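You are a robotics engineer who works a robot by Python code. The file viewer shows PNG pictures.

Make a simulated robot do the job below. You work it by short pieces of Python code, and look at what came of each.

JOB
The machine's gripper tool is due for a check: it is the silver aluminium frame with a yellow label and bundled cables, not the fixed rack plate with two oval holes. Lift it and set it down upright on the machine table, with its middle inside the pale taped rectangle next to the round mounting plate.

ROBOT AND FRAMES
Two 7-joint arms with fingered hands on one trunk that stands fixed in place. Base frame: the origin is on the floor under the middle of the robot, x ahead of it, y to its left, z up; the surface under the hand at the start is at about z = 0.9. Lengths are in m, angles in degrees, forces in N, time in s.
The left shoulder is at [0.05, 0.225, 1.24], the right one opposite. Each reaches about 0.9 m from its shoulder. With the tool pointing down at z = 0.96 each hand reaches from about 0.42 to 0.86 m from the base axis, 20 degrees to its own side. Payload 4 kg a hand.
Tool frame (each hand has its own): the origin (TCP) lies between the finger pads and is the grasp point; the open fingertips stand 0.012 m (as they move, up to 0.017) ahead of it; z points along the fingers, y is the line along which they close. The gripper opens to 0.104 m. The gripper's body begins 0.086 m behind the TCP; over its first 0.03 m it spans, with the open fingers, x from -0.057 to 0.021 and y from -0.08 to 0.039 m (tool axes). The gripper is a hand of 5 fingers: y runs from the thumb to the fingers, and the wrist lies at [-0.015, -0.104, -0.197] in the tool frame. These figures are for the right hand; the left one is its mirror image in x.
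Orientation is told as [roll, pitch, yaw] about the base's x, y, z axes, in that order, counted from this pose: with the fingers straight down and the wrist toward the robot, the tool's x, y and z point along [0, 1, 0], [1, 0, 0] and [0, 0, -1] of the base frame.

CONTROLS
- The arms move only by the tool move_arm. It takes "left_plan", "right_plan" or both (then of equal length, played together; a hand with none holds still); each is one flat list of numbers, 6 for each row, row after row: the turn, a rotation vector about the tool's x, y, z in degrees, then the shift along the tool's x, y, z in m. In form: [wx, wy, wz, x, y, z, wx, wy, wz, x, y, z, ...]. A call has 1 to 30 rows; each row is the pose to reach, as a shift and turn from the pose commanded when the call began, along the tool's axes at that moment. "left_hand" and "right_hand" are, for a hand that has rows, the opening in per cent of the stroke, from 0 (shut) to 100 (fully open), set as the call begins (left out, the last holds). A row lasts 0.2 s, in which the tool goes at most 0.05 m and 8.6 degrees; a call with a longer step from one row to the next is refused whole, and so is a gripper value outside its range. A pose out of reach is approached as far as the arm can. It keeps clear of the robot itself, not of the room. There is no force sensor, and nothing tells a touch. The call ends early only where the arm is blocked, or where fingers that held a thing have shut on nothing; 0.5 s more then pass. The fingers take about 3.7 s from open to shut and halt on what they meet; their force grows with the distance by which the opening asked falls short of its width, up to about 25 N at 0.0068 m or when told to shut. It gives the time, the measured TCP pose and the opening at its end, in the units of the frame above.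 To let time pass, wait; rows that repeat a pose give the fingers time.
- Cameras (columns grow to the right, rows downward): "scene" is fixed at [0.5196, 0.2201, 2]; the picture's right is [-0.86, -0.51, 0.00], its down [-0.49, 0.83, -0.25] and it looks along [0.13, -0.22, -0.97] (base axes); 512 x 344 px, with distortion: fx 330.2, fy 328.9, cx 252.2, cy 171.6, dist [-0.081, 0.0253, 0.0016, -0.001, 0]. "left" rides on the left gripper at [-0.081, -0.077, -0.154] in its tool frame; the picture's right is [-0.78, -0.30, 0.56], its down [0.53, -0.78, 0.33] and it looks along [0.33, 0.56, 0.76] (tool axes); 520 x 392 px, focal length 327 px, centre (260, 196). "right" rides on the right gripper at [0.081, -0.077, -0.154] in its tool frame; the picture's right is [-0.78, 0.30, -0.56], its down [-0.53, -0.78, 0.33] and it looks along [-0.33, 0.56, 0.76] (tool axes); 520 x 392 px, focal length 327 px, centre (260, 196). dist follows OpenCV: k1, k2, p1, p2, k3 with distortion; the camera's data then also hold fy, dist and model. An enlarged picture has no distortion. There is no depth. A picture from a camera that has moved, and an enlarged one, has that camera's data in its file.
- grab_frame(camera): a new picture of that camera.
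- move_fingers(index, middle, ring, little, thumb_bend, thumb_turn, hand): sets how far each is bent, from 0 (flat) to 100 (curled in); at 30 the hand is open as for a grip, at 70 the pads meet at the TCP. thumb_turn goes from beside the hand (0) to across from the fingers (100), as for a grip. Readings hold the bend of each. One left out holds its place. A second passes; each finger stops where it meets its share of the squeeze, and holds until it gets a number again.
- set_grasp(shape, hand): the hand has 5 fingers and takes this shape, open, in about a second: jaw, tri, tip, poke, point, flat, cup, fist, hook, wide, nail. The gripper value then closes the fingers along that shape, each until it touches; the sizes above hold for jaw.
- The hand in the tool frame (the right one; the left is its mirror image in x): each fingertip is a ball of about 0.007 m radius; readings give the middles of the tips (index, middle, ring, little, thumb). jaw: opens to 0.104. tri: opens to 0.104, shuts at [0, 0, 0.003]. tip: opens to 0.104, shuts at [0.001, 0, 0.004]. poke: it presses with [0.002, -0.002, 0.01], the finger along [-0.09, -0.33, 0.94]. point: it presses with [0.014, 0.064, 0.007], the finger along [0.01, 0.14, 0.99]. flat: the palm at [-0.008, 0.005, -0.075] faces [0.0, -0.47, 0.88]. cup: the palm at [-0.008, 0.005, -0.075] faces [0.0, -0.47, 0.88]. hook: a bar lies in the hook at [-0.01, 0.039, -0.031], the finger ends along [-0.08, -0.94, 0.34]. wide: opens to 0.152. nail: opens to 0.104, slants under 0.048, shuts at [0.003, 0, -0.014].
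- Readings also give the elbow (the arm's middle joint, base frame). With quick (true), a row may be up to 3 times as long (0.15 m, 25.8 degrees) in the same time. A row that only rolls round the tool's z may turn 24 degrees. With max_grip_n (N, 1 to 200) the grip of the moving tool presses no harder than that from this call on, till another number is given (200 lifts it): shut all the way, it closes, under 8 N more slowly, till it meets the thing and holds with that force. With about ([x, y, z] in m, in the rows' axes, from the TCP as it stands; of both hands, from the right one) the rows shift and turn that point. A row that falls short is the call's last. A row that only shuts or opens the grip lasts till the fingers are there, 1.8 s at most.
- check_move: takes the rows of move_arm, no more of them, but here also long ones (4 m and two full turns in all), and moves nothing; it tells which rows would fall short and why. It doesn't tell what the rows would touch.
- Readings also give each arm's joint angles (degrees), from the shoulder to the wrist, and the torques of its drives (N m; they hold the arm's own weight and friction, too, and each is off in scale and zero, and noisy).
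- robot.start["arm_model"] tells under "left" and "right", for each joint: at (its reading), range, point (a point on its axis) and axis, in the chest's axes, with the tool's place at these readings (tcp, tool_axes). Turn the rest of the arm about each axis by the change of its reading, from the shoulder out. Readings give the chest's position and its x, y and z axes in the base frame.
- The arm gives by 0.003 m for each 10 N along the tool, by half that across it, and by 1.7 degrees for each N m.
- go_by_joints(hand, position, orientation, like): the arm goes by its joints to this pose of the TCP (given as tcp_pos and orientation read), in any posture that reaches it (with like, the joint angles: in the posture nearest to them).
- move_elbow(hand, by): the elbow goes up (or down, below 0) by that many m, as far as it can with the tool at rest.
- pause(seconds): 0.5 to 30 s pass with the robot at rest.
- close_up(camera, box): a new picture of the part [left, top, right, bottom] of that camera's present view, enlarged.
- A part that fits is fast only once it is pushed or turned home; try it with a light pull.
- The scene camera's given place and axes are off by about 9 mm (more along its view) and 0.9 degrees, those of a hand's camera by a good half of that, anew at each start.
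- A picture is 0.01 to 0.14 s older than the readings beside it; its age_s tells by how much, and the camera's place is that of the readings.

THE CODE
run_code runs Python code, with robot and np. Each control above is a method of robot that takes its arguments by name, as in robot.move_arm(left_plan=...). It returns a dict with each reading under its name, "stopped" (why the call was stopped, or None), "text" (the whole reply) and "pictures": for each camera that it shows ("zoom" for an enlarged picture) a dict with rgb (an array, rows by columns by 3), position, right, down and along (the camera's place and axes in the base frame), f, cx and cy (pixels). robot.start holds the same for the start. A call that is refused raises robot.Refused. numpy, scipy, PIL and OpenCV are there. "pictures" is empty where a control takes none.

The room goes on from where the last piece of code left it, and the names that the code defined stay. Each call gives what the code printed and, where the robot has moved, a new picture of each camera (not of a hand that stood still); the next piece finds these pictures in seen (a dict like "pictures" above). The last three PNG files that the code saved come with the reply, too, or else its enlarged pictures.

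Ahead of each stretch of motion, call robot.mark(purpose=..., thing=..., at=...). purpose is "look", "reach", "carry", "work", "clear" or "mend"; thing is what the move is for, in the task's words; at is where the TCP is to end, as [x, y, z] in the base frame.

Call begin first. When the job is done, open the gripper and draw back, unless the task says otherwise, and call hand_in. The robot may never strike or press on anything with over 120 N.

Request:
begin()

```text
The code runs in /workdir/runs/start0.
time: 0.0
left_tcp_pos: [0.4758, 0.1657, 1.204]
left_orientation: [0.0, 0.0, -0.1]
left_grip_width: 0.1036
left_shape: jaw
left_bend: [30.0, 30.0, 30.0, 30.0, 30.0, 97.0]
left_fingertips: [[-0.0059, 0.0584, 0.0032], [0.0107, 0.0588, 0.0035], [0.0282, 0.0599, 0.0], [0.043, 0.0566, -0.0187], [0.0012, -0.0581, 0.0029]]
left_joint angles: [93.4, 47.8, -62.5, 122.5, 72.0, -102.5, 67.3]
left_joint torques: [14.82, -0.36, 9.0, -1.52, -0.65, 0.28, -0.05]
left_elbow: [0.2975, 0.4723, 1.2635]
right_tcp_pos: [0.6088, -0.2465, 1.2295]
right_orientation: [0.1, -0.1, 0.0]
right_grip_width: 0.1036
right_shape: jaw
right_bend: [30.0, 30.0, 30.0, 30.0, 30.0, 97.0]
right_fingertips: [[0.0057, 0.059, 0.0034], [-0.0111, 0.0581, 0.0044], [-0.0274, 0.0592, 0.0001], [-0.0433, 0.0574, -0.0196], [-0.0003, -0.0583, 0.0008]]
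right_joint angles: [80.8, 39.4, -42.8, 93.9, 56.0, -103.6, 35.7]
right_joint torques: [16.97, 0.33, 6.65, 1.44, -0.55, 0.49, 0.22]
right_elbow: [0.3283, -0.4354, 1.2095]
chest position: [0.0002, -0.001, 1.2399]
chest axes: [[1.0, 0.0, 0.0], [0.0, 1.0, 0.0], [0.0, 0.0, 1.0]]
at 0 s; pictures: scene, right, left
```

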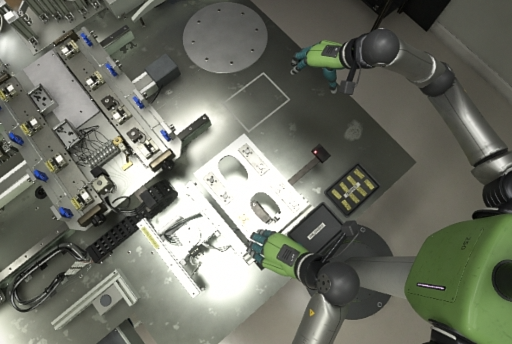

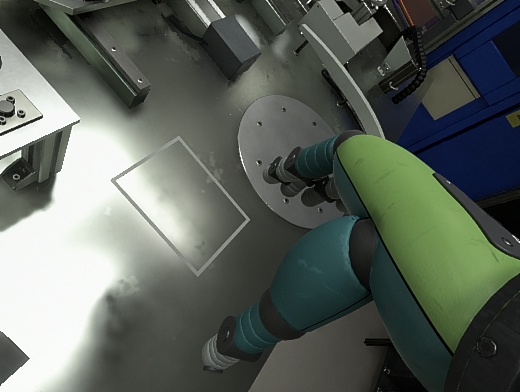

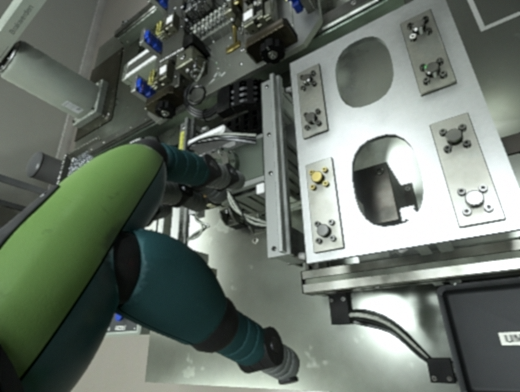

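```python
from PIL import Image
import cv2
S=robot.start
for k,p in S['pictures'].items():
    print(k,{a:(b if a!='rgb' else b.shape) for a,b in p.items()})
print(S['arm_model'])
z1=robot.close_up(camera='scene',box=[120,180,270,310])
z2=robot.close_up(camera='scene',box=[170,0,340,150])
z3=robot.close_up(camera='left',box=[140,70,340,270])
print(z1['text'])
print({a:(b if a!='rgb' else b.shape) for a,b in z1['pictures']['zoom'].items()})
```

```text
scene {'position': array([0.5196, 0.2201, 2.    ]), 'right': array([-0.8602, -0.51  ,  0.    ]), 'down': array([-0.4937,  0.8326, -0.251 ]), 'along': array([ 0.128 , -0.2159, -0.968 ]), 'f': 330.2, 'cx': 252.2, 'cy': 171.6, 'fy': 328.9, 'dist': array([-0.081 ,  0.0253,  0.0016, -0.001 ,  0.    ]), 'model': 'radial', 'age_s': 0.093, 'rgb': (344, 512, 3)}
right {'position': array([ 0.5323, -0.1635,  1.3843]), 'right': array([ 0.296 , -0.7763,  0.5565]), 'down': array([-0.777 , -0.5346, -0.3325]), 'along': array([ 0.5556, -0.334 , -0.7614]), 'f': 326.7, 'cx': 260.0, 'cy': 196.0, 'age_s': 0.015, 'rgb': (392, 520, 3)}
left {'position': array([0.3979, 0.0852, 1.3592]), 'right': array([-0.298 , -0.7757, -0.5563]), 'down': array([-0.7757,  0.5365, -0.3325]), 'along': array([ 0.5563,  0.3324, -0.7615]), 'f': 326.7, 'cx': 260.0, 'cy': 196.0, 'age_s': 0.035, 'rgb': (392, 520, 3)}
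{'left': {'at': [93.4, 47.84, -62.5, 122.54, 72.03, -102.51, 67.28], 'range': [[-66.0, 170.0], [-23.0, 147.0], [-147.0, 147.0], [2.0, 144.0], [-164.0, 164.0], [-115.0, 115.0], [-172.0, 172.0]], 'point': [[0.05, 0.155, 0.0], [0.05, 0.225, 0.0], [0.1204, 0.3028, 0.0042], [0.2971, 0.4725, 0.0239], [0.3331, 0.3835, 0.0722], [0.3712, 0.1814, 0.162], [0.4043, 0.1814, 0.1181]], 'axis': [[0.0, -1.0, 0.0], [-0.0593, 0.0, 0.9982], [-0.67, -0.7412, -0.0398], [0.3943, -0.31, -0.8651], [-0.1698, 0.9006, -0.4001], [-0.7374, -0.3855, -0.5546], [-0.6014, 0.001, 0.7989]], 'slides': [False, False, False, False, False, False, False], 'tcp': [0.4755, 0.1662, -0.0353], 'tool_axes': [[0.0013, 1.0, -0.0003], [1.0, -0.0013, -0.0005], [-0.0005, -0.0003, -1.0]]}, 'right': {'at': [80.83, 39.38, -42.77, 93.93, 56.05, -103.62, 35.7], 'range': [[-66.0, 170.0], [-23.0, 147.0], [-147.0, 147.0], [2.0, 144.0], [-164.0, 164.0], [-115.0, 115.0], [-172.0, 172.0]], 'point': [[0.05, -0.155, 0.0], [0.05, -0.225, 0.0], [0.1301, -0.2916, -0.0129], [0.3279, -0.4365, -0.03], [0.3955, -0.3886, 0.0384], [0.5052, -0.2613, 0.1872], [0.5383, -0.2614, 0.1433]], 'axis': [[0.0, -1.0, 0.0], [-0.1594, 0.0, -0.9872], [0.7631, -0.6344, -0.1232], [-0.3515, -0.5675, 0.7446], [0.4887, 0.5671, 0.663], [0.466, -0.8121, 0.3511], [0.6017, -0.0001, -0.7987]], 'slides': [False, False, False, False, False, False, False], 'tcp': [0.6096, -0.2464, -0.0101], 'tool_axes': [[0.0001, 1.0, 0.0], [1.0, -0.0001, -0.0001], [-0.0001, 0.0, -1.0]]}}
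2.59 times; it has an f, cx and cy of its own
{'position': array([0.5196, 0.2201, 2.    ]), 'right': array([-0.8602, -0.51  ,  0.    ]), 'down': array([-0.4937,  0.8326, -0.251 ]), 'along': array([ 0.128 , -0.2159, -0.968 ]), 'f': 854.1, 'cx': 407.4, 'cy': -21.9, 'age_s': 0.093, 'rgb': (346, 512, 3)}
at 0 s; pictures: 002_zoom.png, 003_zoom.png, 004_zoom.png
```

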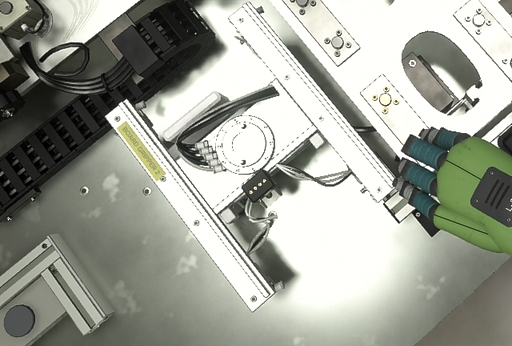

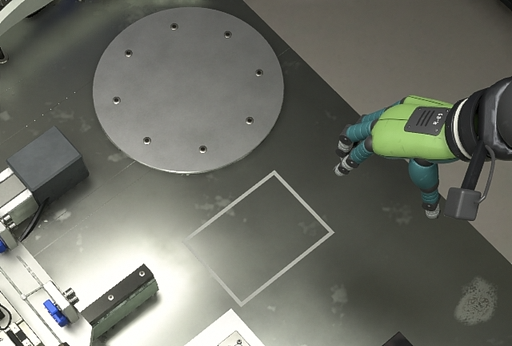

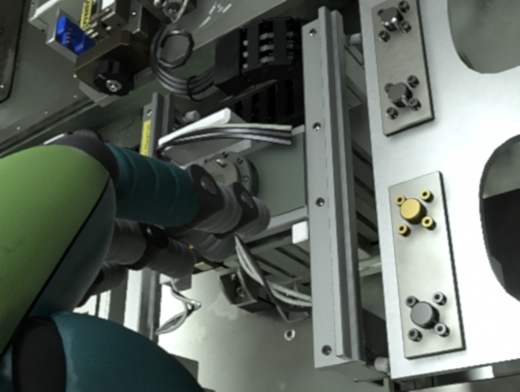

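```python
def zoom(cam,box,name=None,scale=2):
    r=robot.close_up(camera=cam,box=box)
    p=r['pictures']['zoom']
    if name:
        im=Image.fromarray(p['rgb']); im=im.resize((im.width*scale,im.height*scale),Image.LANCZOS); im.save(name)
    return p
za=zoom('scene',[130,180,270,300],'za.png')
zb=zoom('scene',[160,205,245,265],'zb.png')
zc=zoom('left',[150,110,290,250],'zc.png')
for p in (za,zb,zc): print({a:(b if a!='rgb' else b.shape) for a,b in p.items()})
```

```text
{'position': array([0.5196, 0.2201, 2.    ]), 'right': array([-0.8602, -0.51  ,  0.    ]), 'down': array([-0.4937,  0.8326, -0.251 ]), 'along': array([ 0.128 , -0.2159, -0.968 ]), 'f': 928.2, 'cx': 405.7, 'cy': -23.8, 'age_s': 0.093, 'rgb': (346, 512, 3)}
{'position': array([0.5196, 0.2201, 2.    ]), 'right': array([-0.8602, -0.51  ,  0.    ]), 'down': array([-0.4937,  0.8326, -0.251 ]), 'along': array([ 0.128 , -0.2159, -0.968 ]), 'f': 1865.8, 'cx': 539.5, 'cy': -189.8, 'age_s': 0.093, 'rgb': (346, 512, 3)}
{'position': array([0.3979, 0.0852, 1.3592]), 'right': array([-0.298 , -0.7757, -0.5563]), 'down': array([-0.7757,  0.5365, -0.3325]), 'along': array([ 0.5563,  0.3324, -0.7615]), 'f': 914.7, 'cx': 372.0, 'cy': 240.8, 'age_s': 0.035, 'rgb': (392, 520, 3)}
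at 0 s; pictures: za.png, zb.png, zc.png
```

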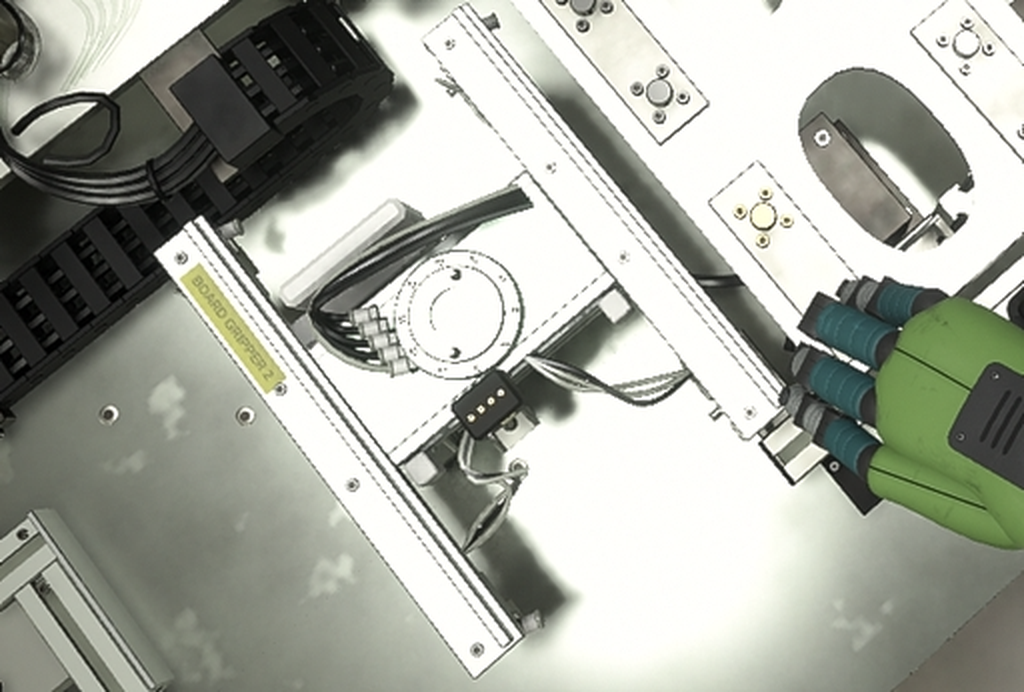

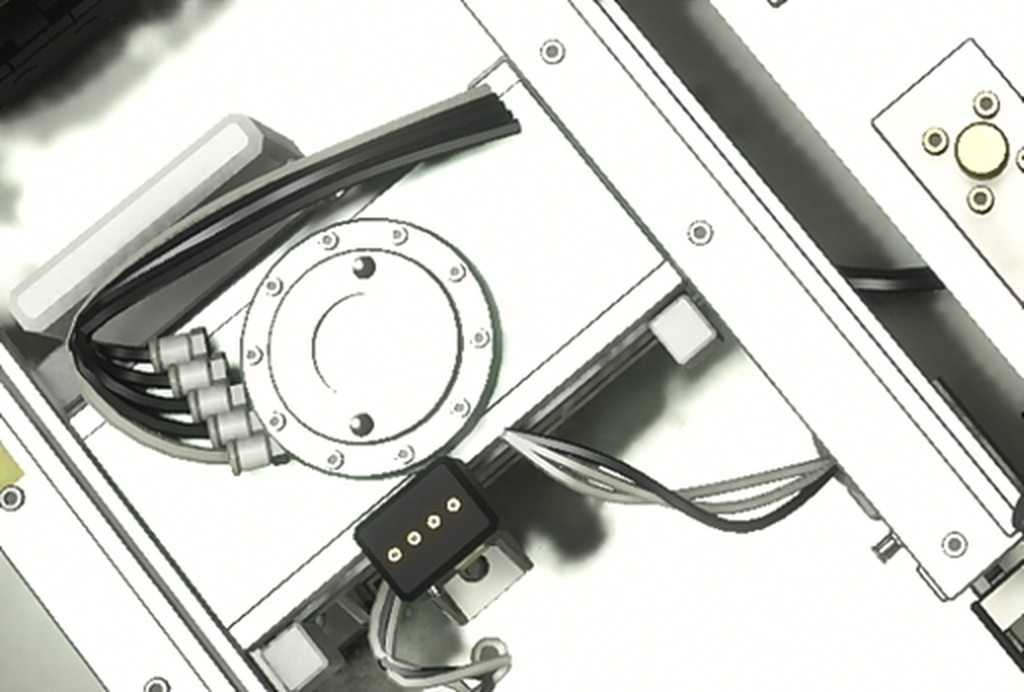

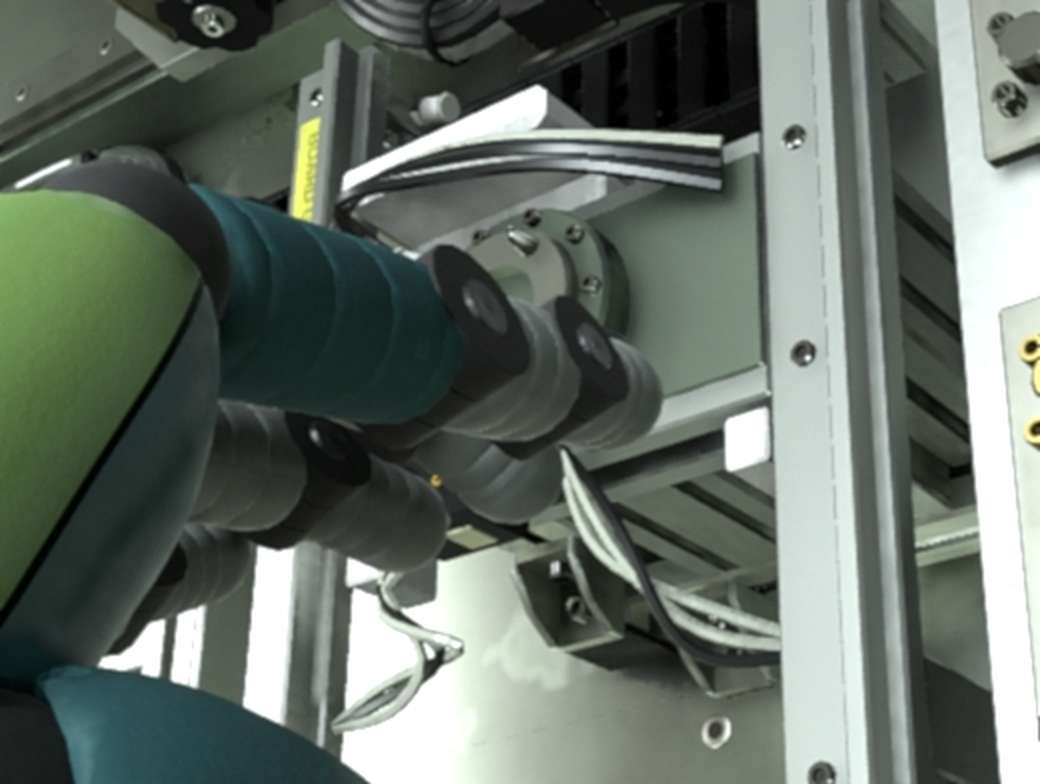

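```python
def ray(p,u,v):
    if 'dist' in p and p.get('dist') is not None:
        K=np.array([[p['f'],0,p['cx']],[0,p.get('fy',p['f']),p['cy']],[0,0,1.]])
        x,y=cv2.undistortPoints(np.array([[[u,v]]],float),K,np.array(p['dist'],float))[0,0]
    else:
        x=(u-p['cx'])/p['f']; y=(v-p['cy'])/p['f']
    d=np.array(p['along'])+x*np.array(p['right'])+y*np.array(p['down'])
    return np.array(p['position']),d/np.linalg.norm(d)
def onz(p,u,v,z):
    o,d=ray(p,u,v); return o+d*(z-o[2])/d[2]
def tri(*obs):
    A=np.zeros((3,3));b=np.zeros(3);rs=[ray(*o) for o in obs]
    for o,d in rs:
        M=np.eye(3)-np.outer(d,d);A+=M;b+=M@o
    X=np.linalg.solve(A,b)
    return X,[round(float(np.linalg.norm(np.cross(X-o,d))),4) for o,d in rs]
def proj(p,X):
    X=np.atleast_2d(np.array(X,float))-np.array(p['position'])
    x=X@np.array(p['right']);y=X@np.array(p['down']);z=X@np.array(p['along'])
    x=x/z;y=y/z
    if p.get('dist') is not None:
        k1,k2,p1,p2,k3=p['dist'];r2=x*x+y*y;c=1+k1*r2+k2*r2**2+k3*r2**3
        x,y=x*c+2*p1*x*y+p2*(r2+2*x*x),y*c+p1*(r2+2*y*y)+2*p2*x*y
    return np.stack([p['cx']+p['f']*x,p['cy']+p.get('fy',p['f'])*y],1)
np.set_printoptions(precision=4,suppress=True)
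Z1=z1['pictures']['zoom'];Z2=z2['pictures']['zoom'];Z3=z3['pictures']['zoom']
SP=S['pictures']
print('screws near bar')
print(tri((za,551/2,167/2),(zc,794/2,136/2)))
print(tri((za,624/2,257/2),(zc,803/2,352/2)))
print(tri((za,750/2,412/2),(zc,821/2,774/2)))
print('far bar screw',tri((za,181/2,258/2),(zc,317/2,97/2)))
print('gold',tri((za,763/2,216/2),(Z3,411,209)))
print('grey',tri((za,659/2,92/2),(Z3,398,91)))
print('table hole',tri((zb,488/2,654/2),(zc,716/2,732/2)))
print('pin',tri((zb,363/2,267/2),(zc,515/2,237/2)))
print('white cube',tri((zb,682/2,330/2),(zc,746/2,440/2)))
print('white handle corner',tri((zb,238/2,117/2),(zc,540/2,88/2)))
print('tape')
for a,b in [((275,171),(250,219)),((334,233),(198,276)),((241,306),(111,181)),((185,240),(179,136))]:
    print(tri((Z2,*a),(SP['right'],*b)))
zd=zoom('right',[90,110,290,290],'zd.png')
ze=zoom('left',[220,150,360,300],'ze.png')
zf=zoom('left',[200,50,340,190],'zf.png')
```

```text
screws near bar
(array([0.702 , 0.1755, 1.0475]), [0.0015, 0.0015])
(array([0.6452, 0.1948, 1.0493]), [0.001, 0.001])
(array([0.5513, 0.2264, 1.0526]), [0.0003, 0.0003])
far bar screw (array([0.8403, 0.3096, 1.0443]), [0.0002, 0.0002])
gold (array([0.5941, 0.1425, 1.0613]), [0.0015, 0.0015])
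grey (array([0.6731, 0.1156, 1.0585]), [0.0019, 0.0019])
table hole (array([0.6536, 0.3203, 0.9099]), [0.0001, 0.0001])
pin (array([0.7101, 0.2447, 1.0696]), [0.0006, 0.0006])
white cube (array([0.6373, 0.2176, 1.0449]), [0.0008, 0.0008])
white handle corner (array([0.7601, 0.2299, 1.0588]), [0.0006, 0.0006])
tape
(array([ 0.8187, -0.3675,  0.9196]), [0.0023, 0.0023])
(array([ 0.6791, -0.3143,  0.9339]), [0.0, 0.0])
(array([ 0.7496, -0.1417,  0.9063]), [0.0009, 0.0009])
(array([ 0.8821, -0.1885,  0.9163]), [0.0011, 0.0011])
at 0 s; pictures: zd.png, ze.png, zf.png
```

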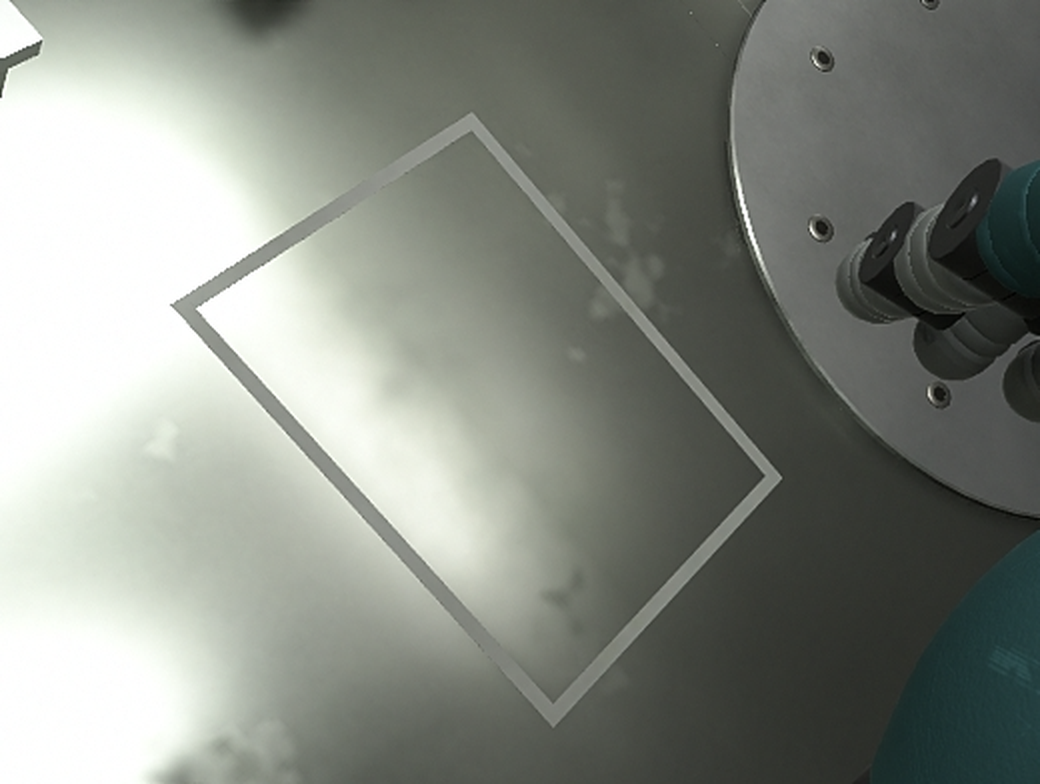

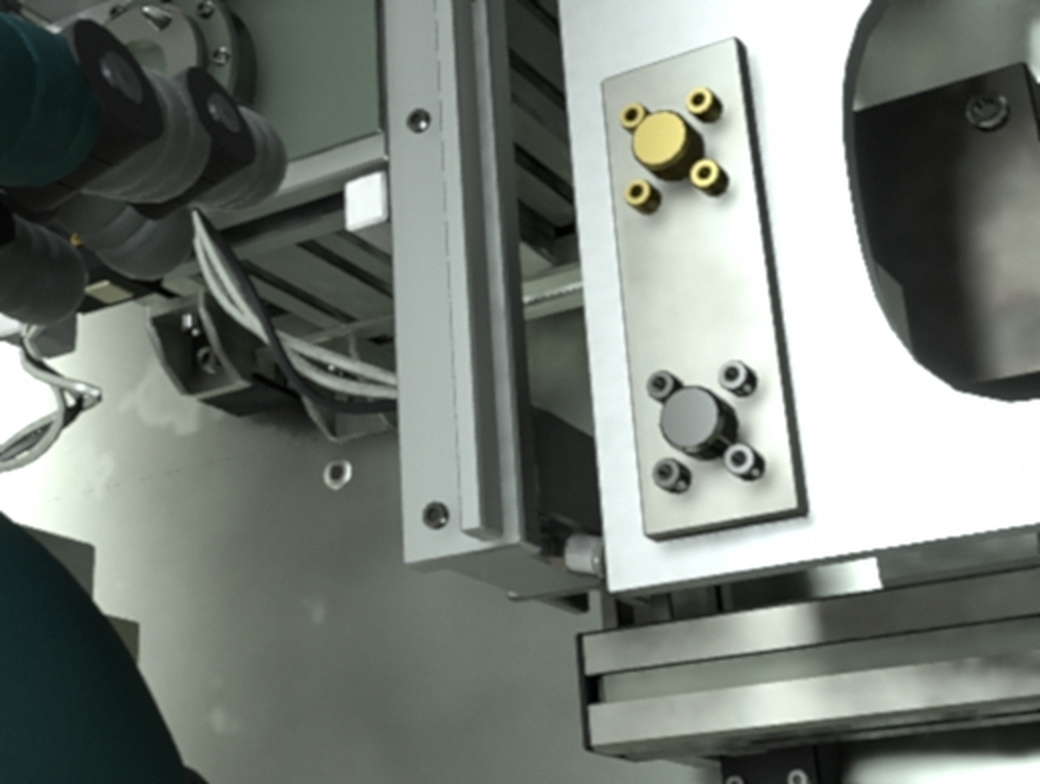

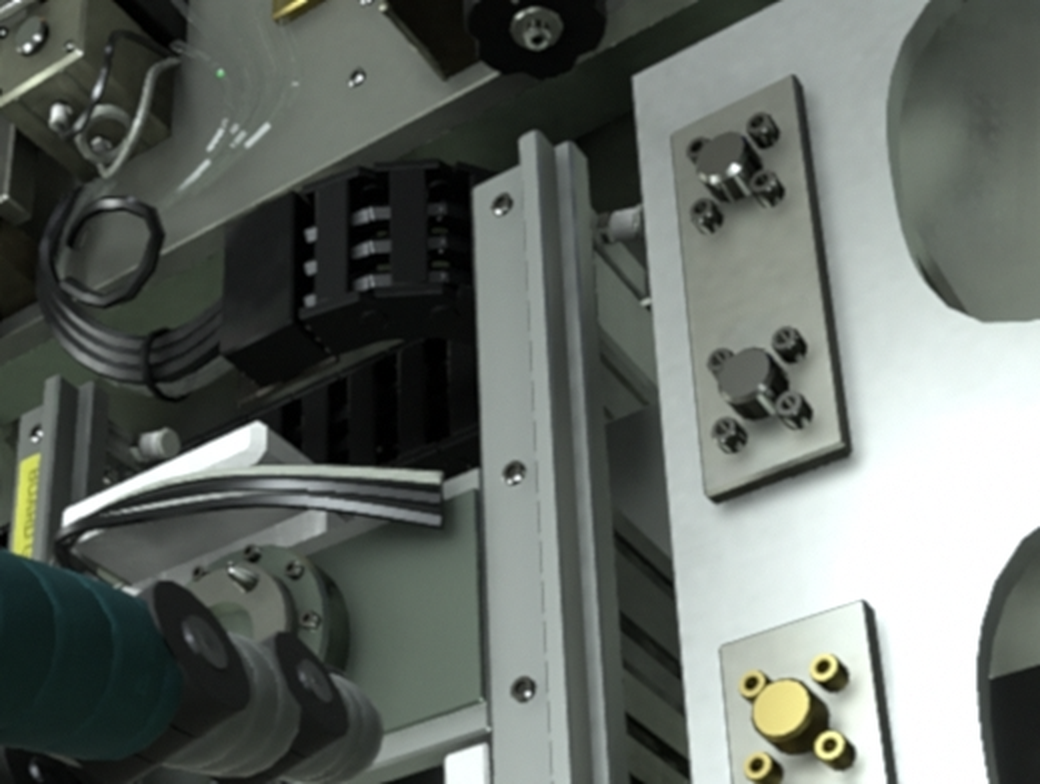

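```python
def ortho(p,z,xr,yr,res,name=None,grid=0.05,gamma=1.0):
    # picture: up = +x, left = +y
    xs=np.arange(xr[1],xr[0],-res); ys=np.arange(yr[1],yr[0],-res)
    X,Y=np.meshgrid(xs,ys,indexing='ij')
    uv=proj(p,np.stack([X.ravel(),Y.ravel(),np.full(X.size,z)],1)).reshape(*X.shape,2).astype(np.float32)
    im=cv2.remap(np.ascontiguousarray(p['rgb']),uv[...,0],uv[...,1],cv2.INTER_CUBIC)
    im=(255*(im/255.)**gamma).astype(np.uint8)
    if grid:
        for x in np.arange(np.ceil(xr[0]/grid)*grid,xr[1],grid):
            r=int(round((xr[1]-x)/res)); cv2.line(im,(0,r),(im.shape[1],r),(255,80,80),1); cv2.putText(im,'%.2f'%x,(2,r-2),0,0.4,(255,0,0),1)
        for y in np.arange(np.ceil(yr[0]/grid)*grid,yr[1],grid):
            c=int(round((yr[1]-y)/res)); cv2.line(im,(c,0),(c,im.shape[0]),(255,80,80),1); cv2.putText(im,'%.2f'%y,(c+2,12),0,0.4,(255,0,0),1)
    if name: Image.fromarray(im).save(name)
    return im
ortho(za,1.047,(0.5,0.92),(0.05,0.47),0.0004,'o1.png',gamma=2)
zg=zoom('scene',[130,0,380,200])
ortho(zg,0.905,(0.45,1.15),(-0.65,0.1),0.0007,'o2.png',grid=0.1)
zh=zoom('scene',[155,205,215,255],'zh.png')
for c in [(472,113),(782,478),(553,727),(171,304)]:
    print(onz(zd,c[0]/2,c[1]/2,0.9),onz(zd,c[0]/2,c[1]/2,0.91))
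for a in [(185,240),(275,171),(334,233),(241,306)]: print(onz(Z2,*a,0.9),onz(Z2,*a,0.91))
```

```text
[ 0.8934 -0.1885  0.9   ] [ 0.886 -0.188  0.91 ]
[ 0.8282 -0.3745  0.9   ] [ 0.8221 -0.3701  0.91  ]
[ 0.6886 -0.3257  0.9   ] [ 0.6854 -0.3223  0.91  ]
[ 0.7541 -0.1397  0.9   ] [ 0.7495 -0.1402  0.91  ]
[ 0.8883 -0.1955  0.9   ] [ 0.885  -0.1918  0.91  ]
[ 0.8251 -0.3806  0.9   ] [ 0.8223 -0.3752  0.91  ]
[ 0.6841 -0.3312  0.9   ] [ 0.6826 -0.3262  0.91  ]
[ 0.7501 -0.1433  0.9   ] [ 0.748 -0.14   0.91 ]
at 0 s; pictures: o1.png, o2.png, zh.png
```

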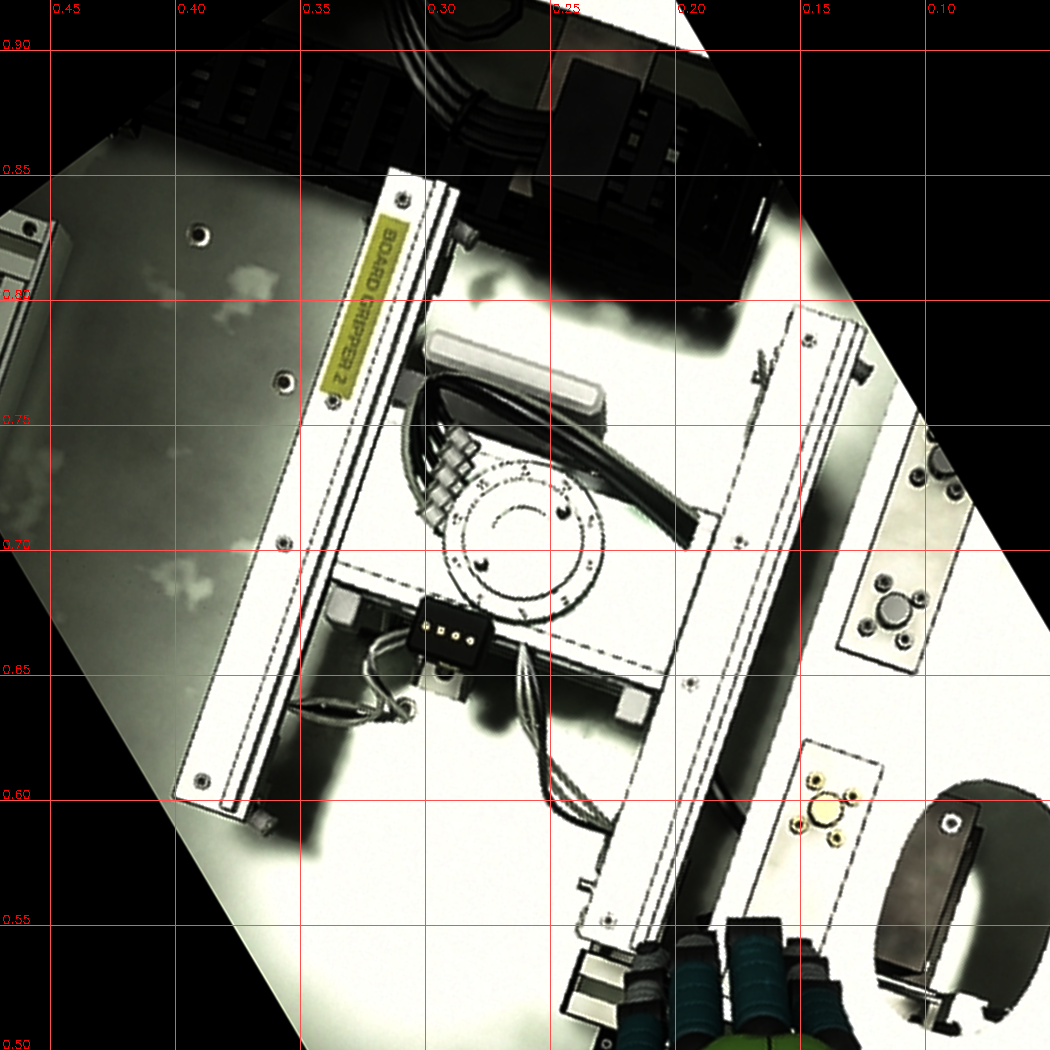

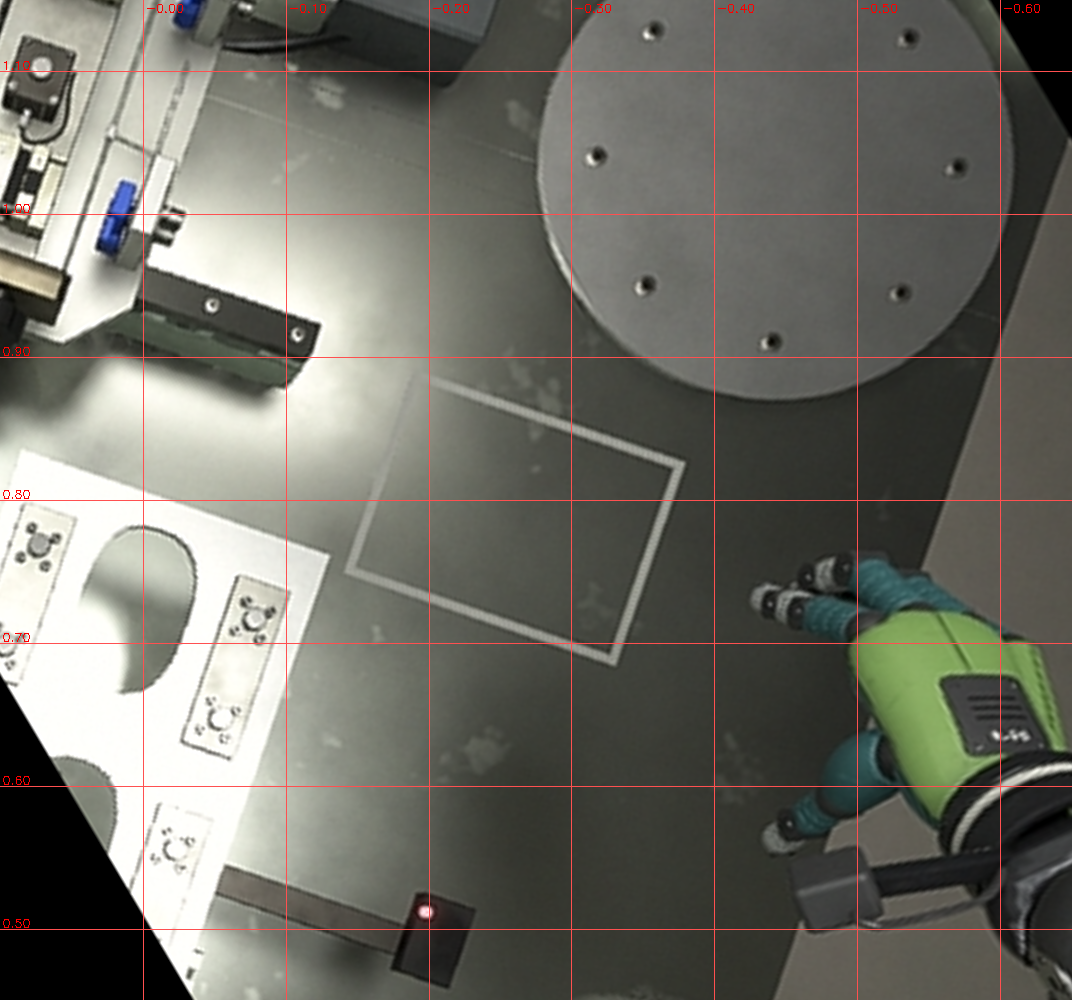

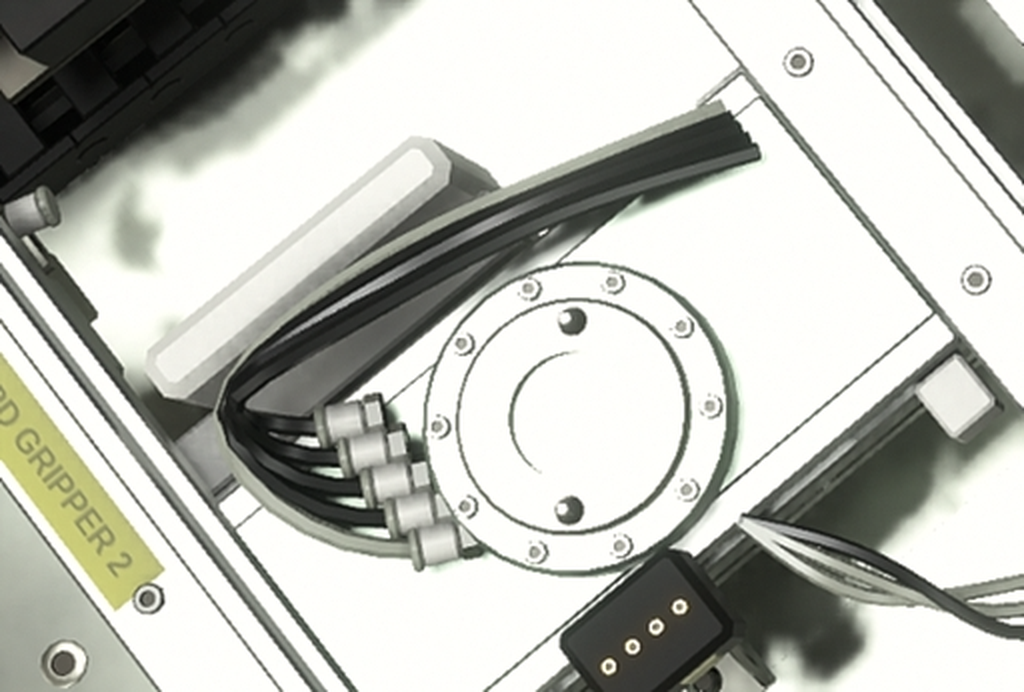

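```python
from scipy.spatial.transform import Rotation as Rot
from scipy.optimize import least_squares
AM=S['arm_model']; CH=np.array([0,0,1.24])
R0=np.array([[0,1,0],[1,0,0],[0,0,-1.]]).T
def Rof(rpy): return Rot.from_euler('xyz',rpy,degrees=True).as_matrix()@R0
def rpyof(R): return Rot.from_matrix(R@R0.T).as_euler('xyz',degrees=True)
def fk(h,q,pts=False):
    m=AM[h];R=np.eye(3);t=np.zeros(3);P=[]
    for i in range(7):
        ax=np.array(m['axis'][i]);ax=ax/np.linalg.norm(ax);p=np.array(m['point'][i])
        P.append(R@p+t+CH)
        Ri=Rot.from_rotvec(ax*np.radians(q[i]-m['at'][i])).as_matrix()
        t=R@(p-Ri@p)+t;R=R@Ri
    out=(R@np.array(m['tcp'])+t+CH,R@np.array(m['tool_axes']).T)
    return out+(np.array(P),) if pts else out
def ik(h,p,R,q0=None):
    m=AM[h];rg=np.array(m['range']);q0=np.array(m['at'] if q0 is None else q0)
    def f(q):
        a,b=fk(h,q);return np.r_[(a-p)*1000,Rot.from_matrix(b@R.T).as_rotvec()*200,(q-q0)*0.002]
    r=least_squares(f,np.clip(q0,rg[:,0]+.1,rg[:,1]-.1),bounds=(rg[:,0],rg[:,1]))
    return r.x,np.linalg.norm(r.fun[:3]),np.degrees(np.linalg.norm(r.fun[3:6])/200)
for e in (2,10,20,30,40,60):
    q=list(AM['right']['at']);q[3]=e;P=fk('right',q,True)[2];print(e,np.linalg.norm(P[5]-P[1]))
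print(list(S.keys()))
for yaw in (-19,10,37,71):
  for roll,pitch in [(0,0),(10,0),(20,0),(-10,0),(-20,0),(0,-10),(0,-20),(10,-10)]:
    q,e1,e2=ik('right',np.array([0.695,0.26,1.05]),Rof([roll,pitch,yaw]))
    print(yaw,roll,pitch,q.round(0),round(e1,1),round(e2,1))
print('left at target')
for yaw in (-19,-35):
  for pitch in (0,-20,-40):
    q,e1,e2=ik('left',np.array([0.775,-0.235,0.96]),Rof([0,pitch,yaw]))
    print(yaw,pitch,q.round(0),round(e1,1),round(e2,1))
```

```text
2 0.680545161439714
10 0.6808559518689657
20 0.6765851789117021
30 0.6671697078802354
40 0.6526813914708247
60 0.6089664988055253
['stopped', 'text', 'time', 'left_tcp_pos', 'left_orientation', 'left_grip_width', 'left_shape', 'left_bend', 'left_fingertips', 'left_joint angles', 'left_joint torques', 'left_elbow', 'right_tcp_pos', 'right_orientation', 'right_grip_width', 'right_shape', 'right_bend', 'right_fingertips', 'right_joint angles', 'right_joint torques', 'right_elbow', 'chest position', 'chest axes', 'pictures', 'arm_model']
-19 0 0 [ 89. -23. -90.  37.  52. -71.  83.] 41.1 12.1
-19 10 0 [ 89. -23. -90.  36.  53. -67.  88.] 26.5 7.5
-19 20 0 [ 88. -23. -90.  34.  53. -62.  92.] 11.7 3.1
-19 -10 0 [ 90. -23. -90.  38.  50. -75.  79.] 55.4 16.8
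-19 -20 0 [ 90. -23. -90.  39.  48. -79.  75.] 69.4 21.6
-19 0 -10 [ 87. -23. -90.  41.  40. -73.  88.] 37.9 11.2
-19 0 -20 [ 84. -23. -90.  44.  27. -75.  92.] 36.1 10.8
-19 10 -10 [ 87. -23. -90.  40.  40. -69.  93.] 23.1 6.6
10 0 0 [ 90. -23. -90.  32.  60. -58.  53.] 23.0 6.4
10 10 0 [ 89. -23. -90.  28.  68. -54.  52.] 12.4 3.3
10 20 0 [ 89. -23. -90.  24.  78. -49.  48.] 2.4 0.6
10 -10 0 [ 89. -23. -90.  36.  54. -63.  53.] 33.7 9.7
10 -20 0 [ 89. -23. -90.  39.  47. -67.  51.] 44.3 13.2
10 0 -10 [ 88. -23. -90.  36.  48. -57.  61.] 11.5 3.1
10 0 -20 [ 85. -23. -90.  39.  34. -57.  69.] 1.8 0.5
10 10 -10 [ 84. -23. -80.  33.  46. -54.  57.] 0.0 0.0
37 0 0 [ 90. -23. -90.  25.  81. -49.  15.] 16.2 4.4
37 10 0 [ 89. -23. -90.  20.  94. -48.   8.] 14.7 4.0
37 20 0 [ 88. -23. -90.  15. 108. -47.   2.] 14.6 4.0
37 -10 0 [ 90. -23. -90.  30.  68. -52.  20.] 19.2 5.3
37 -20 0 [ 89. -23. -90.  35.  56. -55.  24.] 23.4 6.6
37 0 -10 [ 84. -23. -74.  27.  59. -48.  16.] 0.0 0.0
37 0 -20 [ 73. -16. -63.  45.  35. -46.  25.] 0.0 0.0
37 10 -10 [ 80. -23. -57.  24.  58. -48.   7.] 0.0 0.0
71 0 0 [ 90. -23. -90.  17. 110. -51. -37.] 26.9 7.6
71 10 0 [ 89. -23. -90.  13. 119. -54. -39.] 35.8 10.4
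71 20 0 [ 88. -23. -90.  10. 126. -58. -39.] 44.8 13.4
71 -10 0 [ 90. -23. -90.  21. 100. -48. -34.] 18.3 5.0
71 -20 0 [ 89. -23. -90.  26.  87. -46. -28.] 10.3 2.7
71 0 -10 [ 88. -23. -90.  14. 120. -47. -46.] 14.4 3.9
71 0 -20 [ 86. -23. -89.  11. 132. -45. -58.] 3.7 1.0
71 10 -10 [ 87. -23. -90.  11. 129. -52. -48.] 25.0 7.1
left at target
-19 0 [ 80. -23. -90.  18.  62. -39.  34.] 48.9 10.8
-19 -20 [ 76. -23. -90.  20.  36. -29.  54.] 23.1 3.8
-19 -40 [ 70. -23. -90.  21. -15. -26.  97.] 7.3 0.8
-35 0 [ 80. -23. -90.  15.  78. -35.   7.] 48.6 10.7
-35 -20 [ 77. -23. -90.  14.  73. -20.  10.] 20.6 3.1
-35 -40 [ 71. -23. -90.  12. -70.  -3. 149.] 1.5 0.1
at 0 s; pictures: none, as the robot has not moved
```

```python
zi=zoom('scene',[40,190,380,344],'zi.png')
zj=zoom('left',[0,0,520,392],'zj.png')
zk=zoom('right',[0,0,260,260],'zk.png')
CAM={'left':(np.array([-0.081,-0.077,-0.154]),np.array([-0.78,-0.30,0.56]),np.array([0.53,-0.78,0.33]),np.array([0.33,0.56,0.76])),
'right':(np.array([0.081,-0.077,-0.154]),np.array([-0.78,0.30,-0.56]),np.array([-0.53,-0.78,0.33]),np.array([-0.33,0.56,0.76]))}
def camat(h,p,R):
    c=CAM[h];return dict(position=np.array(p)+R@c[0],right=R@c[1],down=R@c[2],along=R@c[3],f=326.7,cx=260,cy=196)
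corn=np.array([[0.6,0.40,1.047],[0.852,0.315,1.047],[0.79,0.125,1.047],[0.54,0.21,1.047],[0.70,0.26,1.06]])
for p,rpy in [((0.45,0.47,1.06),(0,0,0)),((0.45,0.47,1.06),(0,-20,0)),((0.48,0.45,1.06),(0,-20,-10)),((0.48,0.45,1.06),(0,-20,-20)),((0.5,0.48,1.08),(0,-20,-20))]:
    c=camat('left',p,Rof(rpy));q,e1,e2=ik('left',np.array(p),Rof(rpy))
    print(p,rpy,c['position'],proj(c,corn).round(0).tolist(),q.round(0),round(e1,1),fk('left',q,True)[2][3])
```

```text
(0.45, 0.47, 1.06) (0, 0, 0) [0.373 0.389 1.214] [[281.0, 49.0], [267.0, -119.0], [468.0, -294.0], [631.0, -148.0], [373.0, -150.0]] [ 83.  97. -80. 116.  78. -57.  23.] 0.0 [0.0276 0.5748 1.2461]
(0.45, 0.47, 1.06) (0, -20, 0) [0.325  0.389  1.1784] [[316.0, 95.0], [326.0, -11.0], [492.0, -136.0], [631.0, -83.0], [407.0, -46.0]] [ 83. 107. -90. 125.  58. -31.  36.] 0.0 [-0.0336  0.5653  1.2508]
(0.48, 0.45, 1.06) (0, -20, -10) [0.3428 0.3919 1.1784] [[282.0, 136.0], [278.0, 34.0], [413.0, -75.0], [549.0, -36.0], [351.0, 0.0]] [ 81. 101. -88. 119.  75. -27.  16.] 0.0 [0.0007 0.572  1.2483]
(0.48, 0.45, 1.06) (0, -20, -20) [0.3348 0.4166 1.1784] [[261.0, 149.0], [242.0, 64.0], [354.0, -35.0], [476.0, -17.0], [310.0, 27.0]] [ 90. 101. -96. 113. 101. -29. -15.] 0.0 [0.0043 0.5725 1.2378]
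(0.5, 0.48, 1.08) (0, -20, -20) [0.3548 0.4466 1.1984] [[308.0, 145.0], [268.0, 61.0], [386.0, -40.0], [542.0, -27.0], [348.0, 22.0]] [ 91.  98. -93. 106. 109. -34. -23.] 0.0 [0.0199 0.5743 1.2386]
at 0 s; pictures: zi.png, zj.png, zk.png
```

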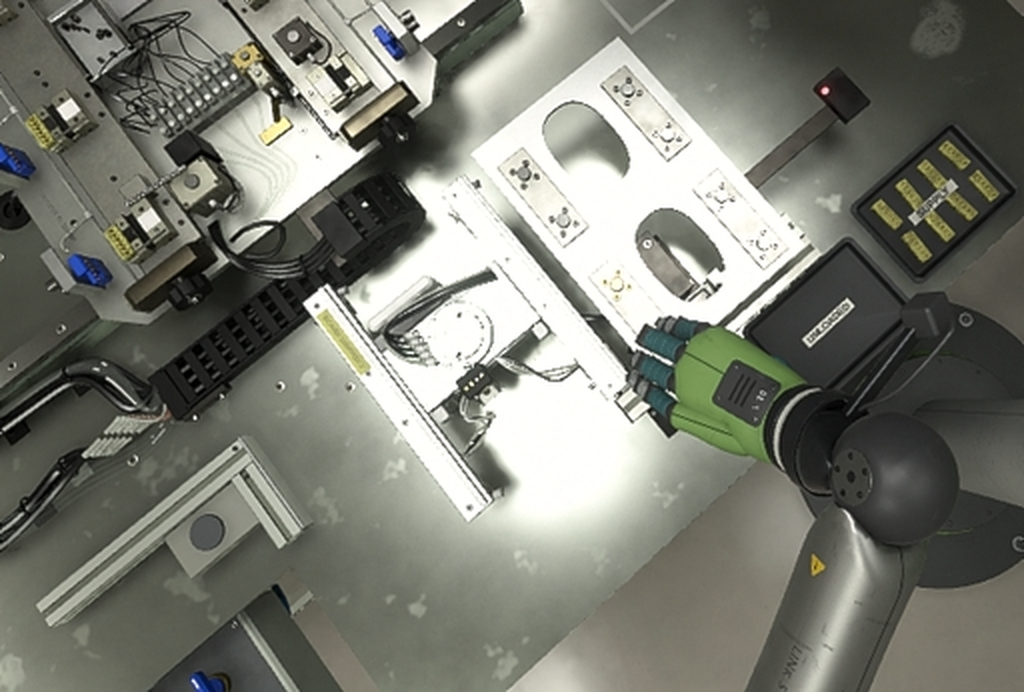

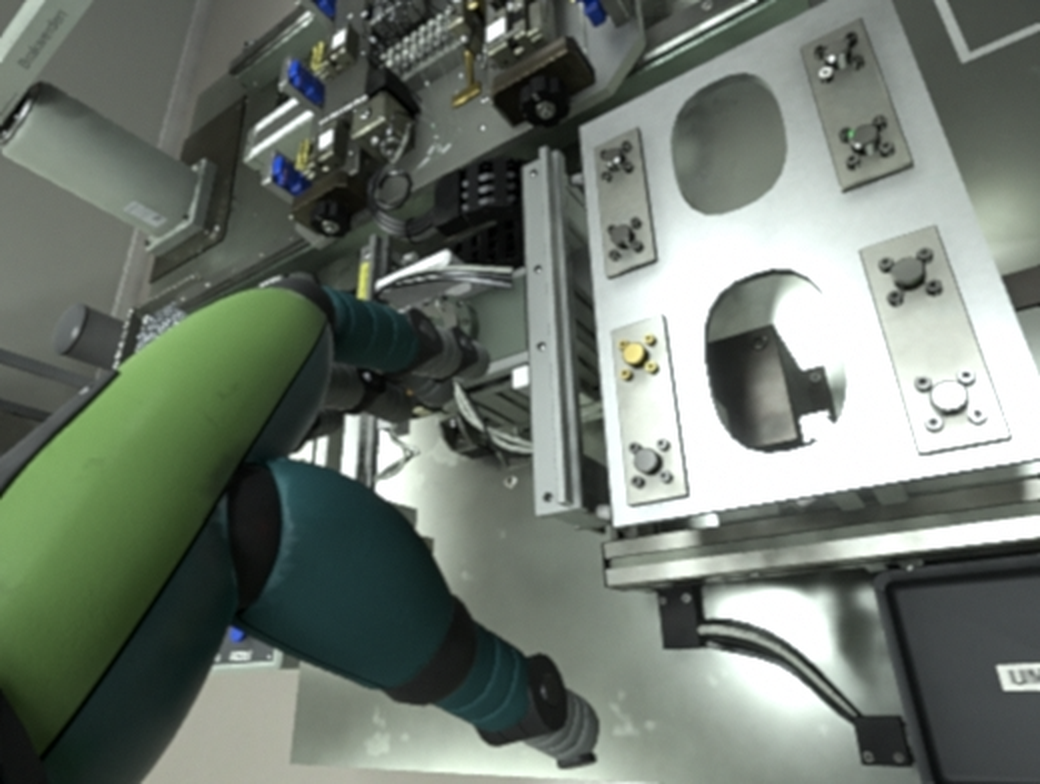

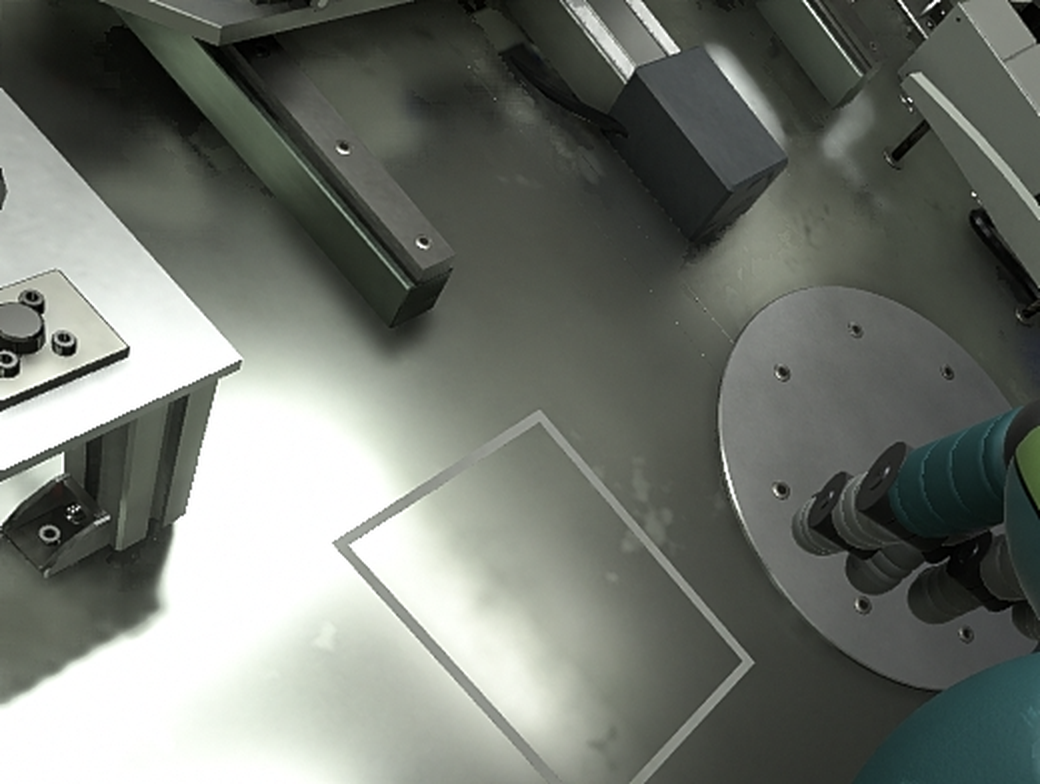

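```python
print(onz(zi,275/2,588/2,1.0),onz(zi,275/2,588/2,1.15),onz(zi,345/2,690/2,1.0))
for p,rpy in [((0.47,0.45,1.14),(0,-35,-25)),((0.47,0.45,1.14),(0,-45,-20)),((0.49,0.44,1.14),(0,-45,-20)),((0.49,0.44,1.13),(-10,-45,-10)),((0.49,0.43,1.13),(-15,-45,-5)),((0.49,0.43,1.13),(0,-50,-20)),((0.49,0.43,1.13),(0,-55,-25))]:
    c=camat('left',p,Rof(rpy));q,e1,e2=ik('left',np.array(p),Rof(rpy))
    print(p,rpy,c['position'],proj(c,corn).round(0).tolist(),q.round(0),round(e1,1),fk('left',q,True)[2][3])
```

```text
[0.7325 0.5547 1.    ] [0.7006 0.5045 1.15  ] [0.6233 0.5929 1.    ]
(0.47, 0.45, 1.14) (0, -35, -25) [0.2985 0.4406 1.222 ] [[319.0, 237.0], [293.0, 163.0], [389.0, 90.0], [497.0, 116.0], [356.0, 138.0]] [ 34. 115. -52. 114.  19.  20.  77.] 0.0 [-0.0137  0.5494  1.3567]
(0.47, 0.45, 1.14) (0, -45, -20) [0.2888 0.4298 1.1944] [[343.0, 257.0], [332.0, 185.0], [439.0, 115.0], [550.0, 139.0], [396.0, 161.0]] [ 63. 111. -77. 118.  32.  14.  58.] 0.0 [-0.0438  0.5588  1.2917]
(0.49, 0.44, 1.14) (0, -45, -20) [0.3088 0.4198 1.1944] [[342.0, 269.0], [331.0, 189.0], [442.0, 118.0], [565.0, 146.0], [398.0, 166.0]] [ 62. 107. -75. 117.  33.  11.  57.] 0.0 [-0.0241  0.5647  1.2846]
(0.49, 0.44, 1.13) (-10, -45, -10) [0.3118 0.4176 1.1927] [[333.0, 265.0], [334.0, 184.0], [456.0, 125.0], [577.0, 169.0], [404.0, 169.0]] [ 70. 107. -83. 117.  40.   9.  55.] 0.0 [-0.0261  0.5658  1.2703]
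(0.49, 0.43, 1.13) (-15, -45, -5) [0.3129 0.407  1.1956] [[322.0, 272.0], [332.0, 188.0], [459.0, 138.0], [572.0, 194.0], [402.0, 179.0]] [ 12.  23.  45. 119.  70. -77. -20.] 0.0 [0.1309 0.3753 0.9338]
(0.49, 0.43, 1.13) (0, -50, -20) [0.3049 0.4112 1.17  ] [[334.0, 280.0], [334.0, 205.0], [447.0, 135.0], [562.0, 156.0], [398.0, 180.0]] [ 83. 106. -96. 118.  44.  12.  41.] 0.0 [-0.0295  0.5664  1.247 ]
(0.49, 0.43, 1.13) (0, -55, -25) [0.3014 0.4286 1.1553] [[330.0, 298.0], [329.0, 232.0], [437.0, 166.0], [547.0, 175.0], [392.0, 204.0]] [ 82. 105. -98. 114.  42.  24.  41.] 0.0 [-0.021   0.5682  1.2476]
at 0 s; pictures: none, as the robot has not moved
```

```python
CMD={h:(np.array(S[h+'_tcp_pos']),Rof(S[h+'_orientation'])) for h in ('left','right')}
def rows_of(h,poses):
    p0,Rc=CMD[h];out=[]
    for p,R in poses:
        out+=list(np.degrees(Rot.from_matrix(Rc.T@R).as_rotvec()))+list(Rc.T@(np.array(p)-p0))
    return [float(x) for x in out]
def line(a,b,step=0.035,ang=6.5,n=None,ease=True):
    (p0,Ra),(p1,Rb)=a,b;p0=np.array(p0,float);p1=np.array(p1,float)
    rv=Rot.from_matrix(Ra.T@Rb).as_rotvec()
    if n is None: n=max(1,int(np.ceil(max(np.linalg.norm(p1-p0)/step,np.degrees(np.linalg.norm(rv))/ang))))
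    ts=np.arange(1,n+1)/n
    if ease: ts=0.5*ts+0.5*(3*ts**2-2*ts**3)
    return [(p0+(p1-p0)*t,Ra@Rot.from_rotvec(rv*t).as_matrix()) for t in ts]
def show(r,h):
    print('t',r['time'],'stopped',r['stopped'])
    for k in ('tcp_pos','orientation','grip_width','bend','fingertips','joint angles','joint torques','elbow'): print(' ',k,r[h+'_'+k])
def play(h,poses,**kw):
    r=robot.move_arm(**{h+'_plan':rows_of(h,poses)},**kw)
    if r['stopped'] is None: CMD[h]=(np.array(poses[-1][0]),poses[-1][1])
    else: CMD[h]=(np.array(r[h+'_tcp_pos']),Rof(r[h+'_orientation'])); print(r['text'])
    show(r,h);return r
def check(h,poses):
    r=robot.check_move(**{h+'_plan':rows_of(h,poses)});print(r['text']);return r
PL=line(CMD['left'],((0.48,0.42,1.13),Rof((0,-45,-28))),ang=5.5)
c=check('left',PL)
```

```text
every row is in reach
left fingertips at the last pose, as now bent (base frame): [[0.515, 0.395, 1.17], [0.524, 0.409, 1.17], [0.53, 0.425, 1.173], [0.524, 0.446, 1.184], [0.444, 0.439, 1.088]]
at 0 s; pictures: scene
```

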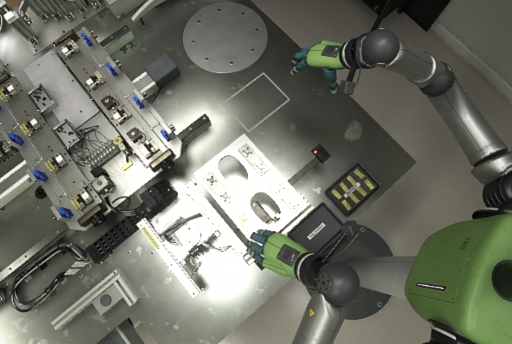

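```python
robot.mark(purpose='look',thing="gripper tool (left hand also makes room for the right arm)",at=[0.48,0.42,1.13])
r=play('left',PL)
L1=robot.grab_frame(camera='left')['pictures']['left']
print(proj(L1,corn))
la=zoom('left',[270,90,520,320],'la.png')
lb=zoom('left',[310,140,420,230],'lb.png')
```

```text
t 2.8 stopped None
  tcp_pos [0.479, 0.4211, 1.1322]
  orientation [-0.1, -44.8, -28.0]
  grip_width 0.1039
  bend [30.0, 30.0, 30.0, 30.0, 30.0, 97.0]
  fingertips [[-0.0059, 0.0584, 0.0032], [0.0107, 0.0588, 0.0035], [0.0282, 0.0599, 0.0], [0.043, 0.0566, -0.0187], [0.0012, -0.0581, 0.0029]]
  joint angles [110.1, 107.8, -112.5, 115.1, 150.9, -20.9, -69.1]
  joint torques [4.33, -4.67, 10.61, 0.51, 0.3, 0.37, -0.05]
  elbow [-0.03, 0.5647, 1.2024]
[[303.6506 280.5484]
 [292.4382 209.4224]
 [389.3288 141.148 ]
 [486.4544 159.7178]
 [351.6664 184.0287]]
at 3 s; pictures: scene, left, la.png, lb.png
```

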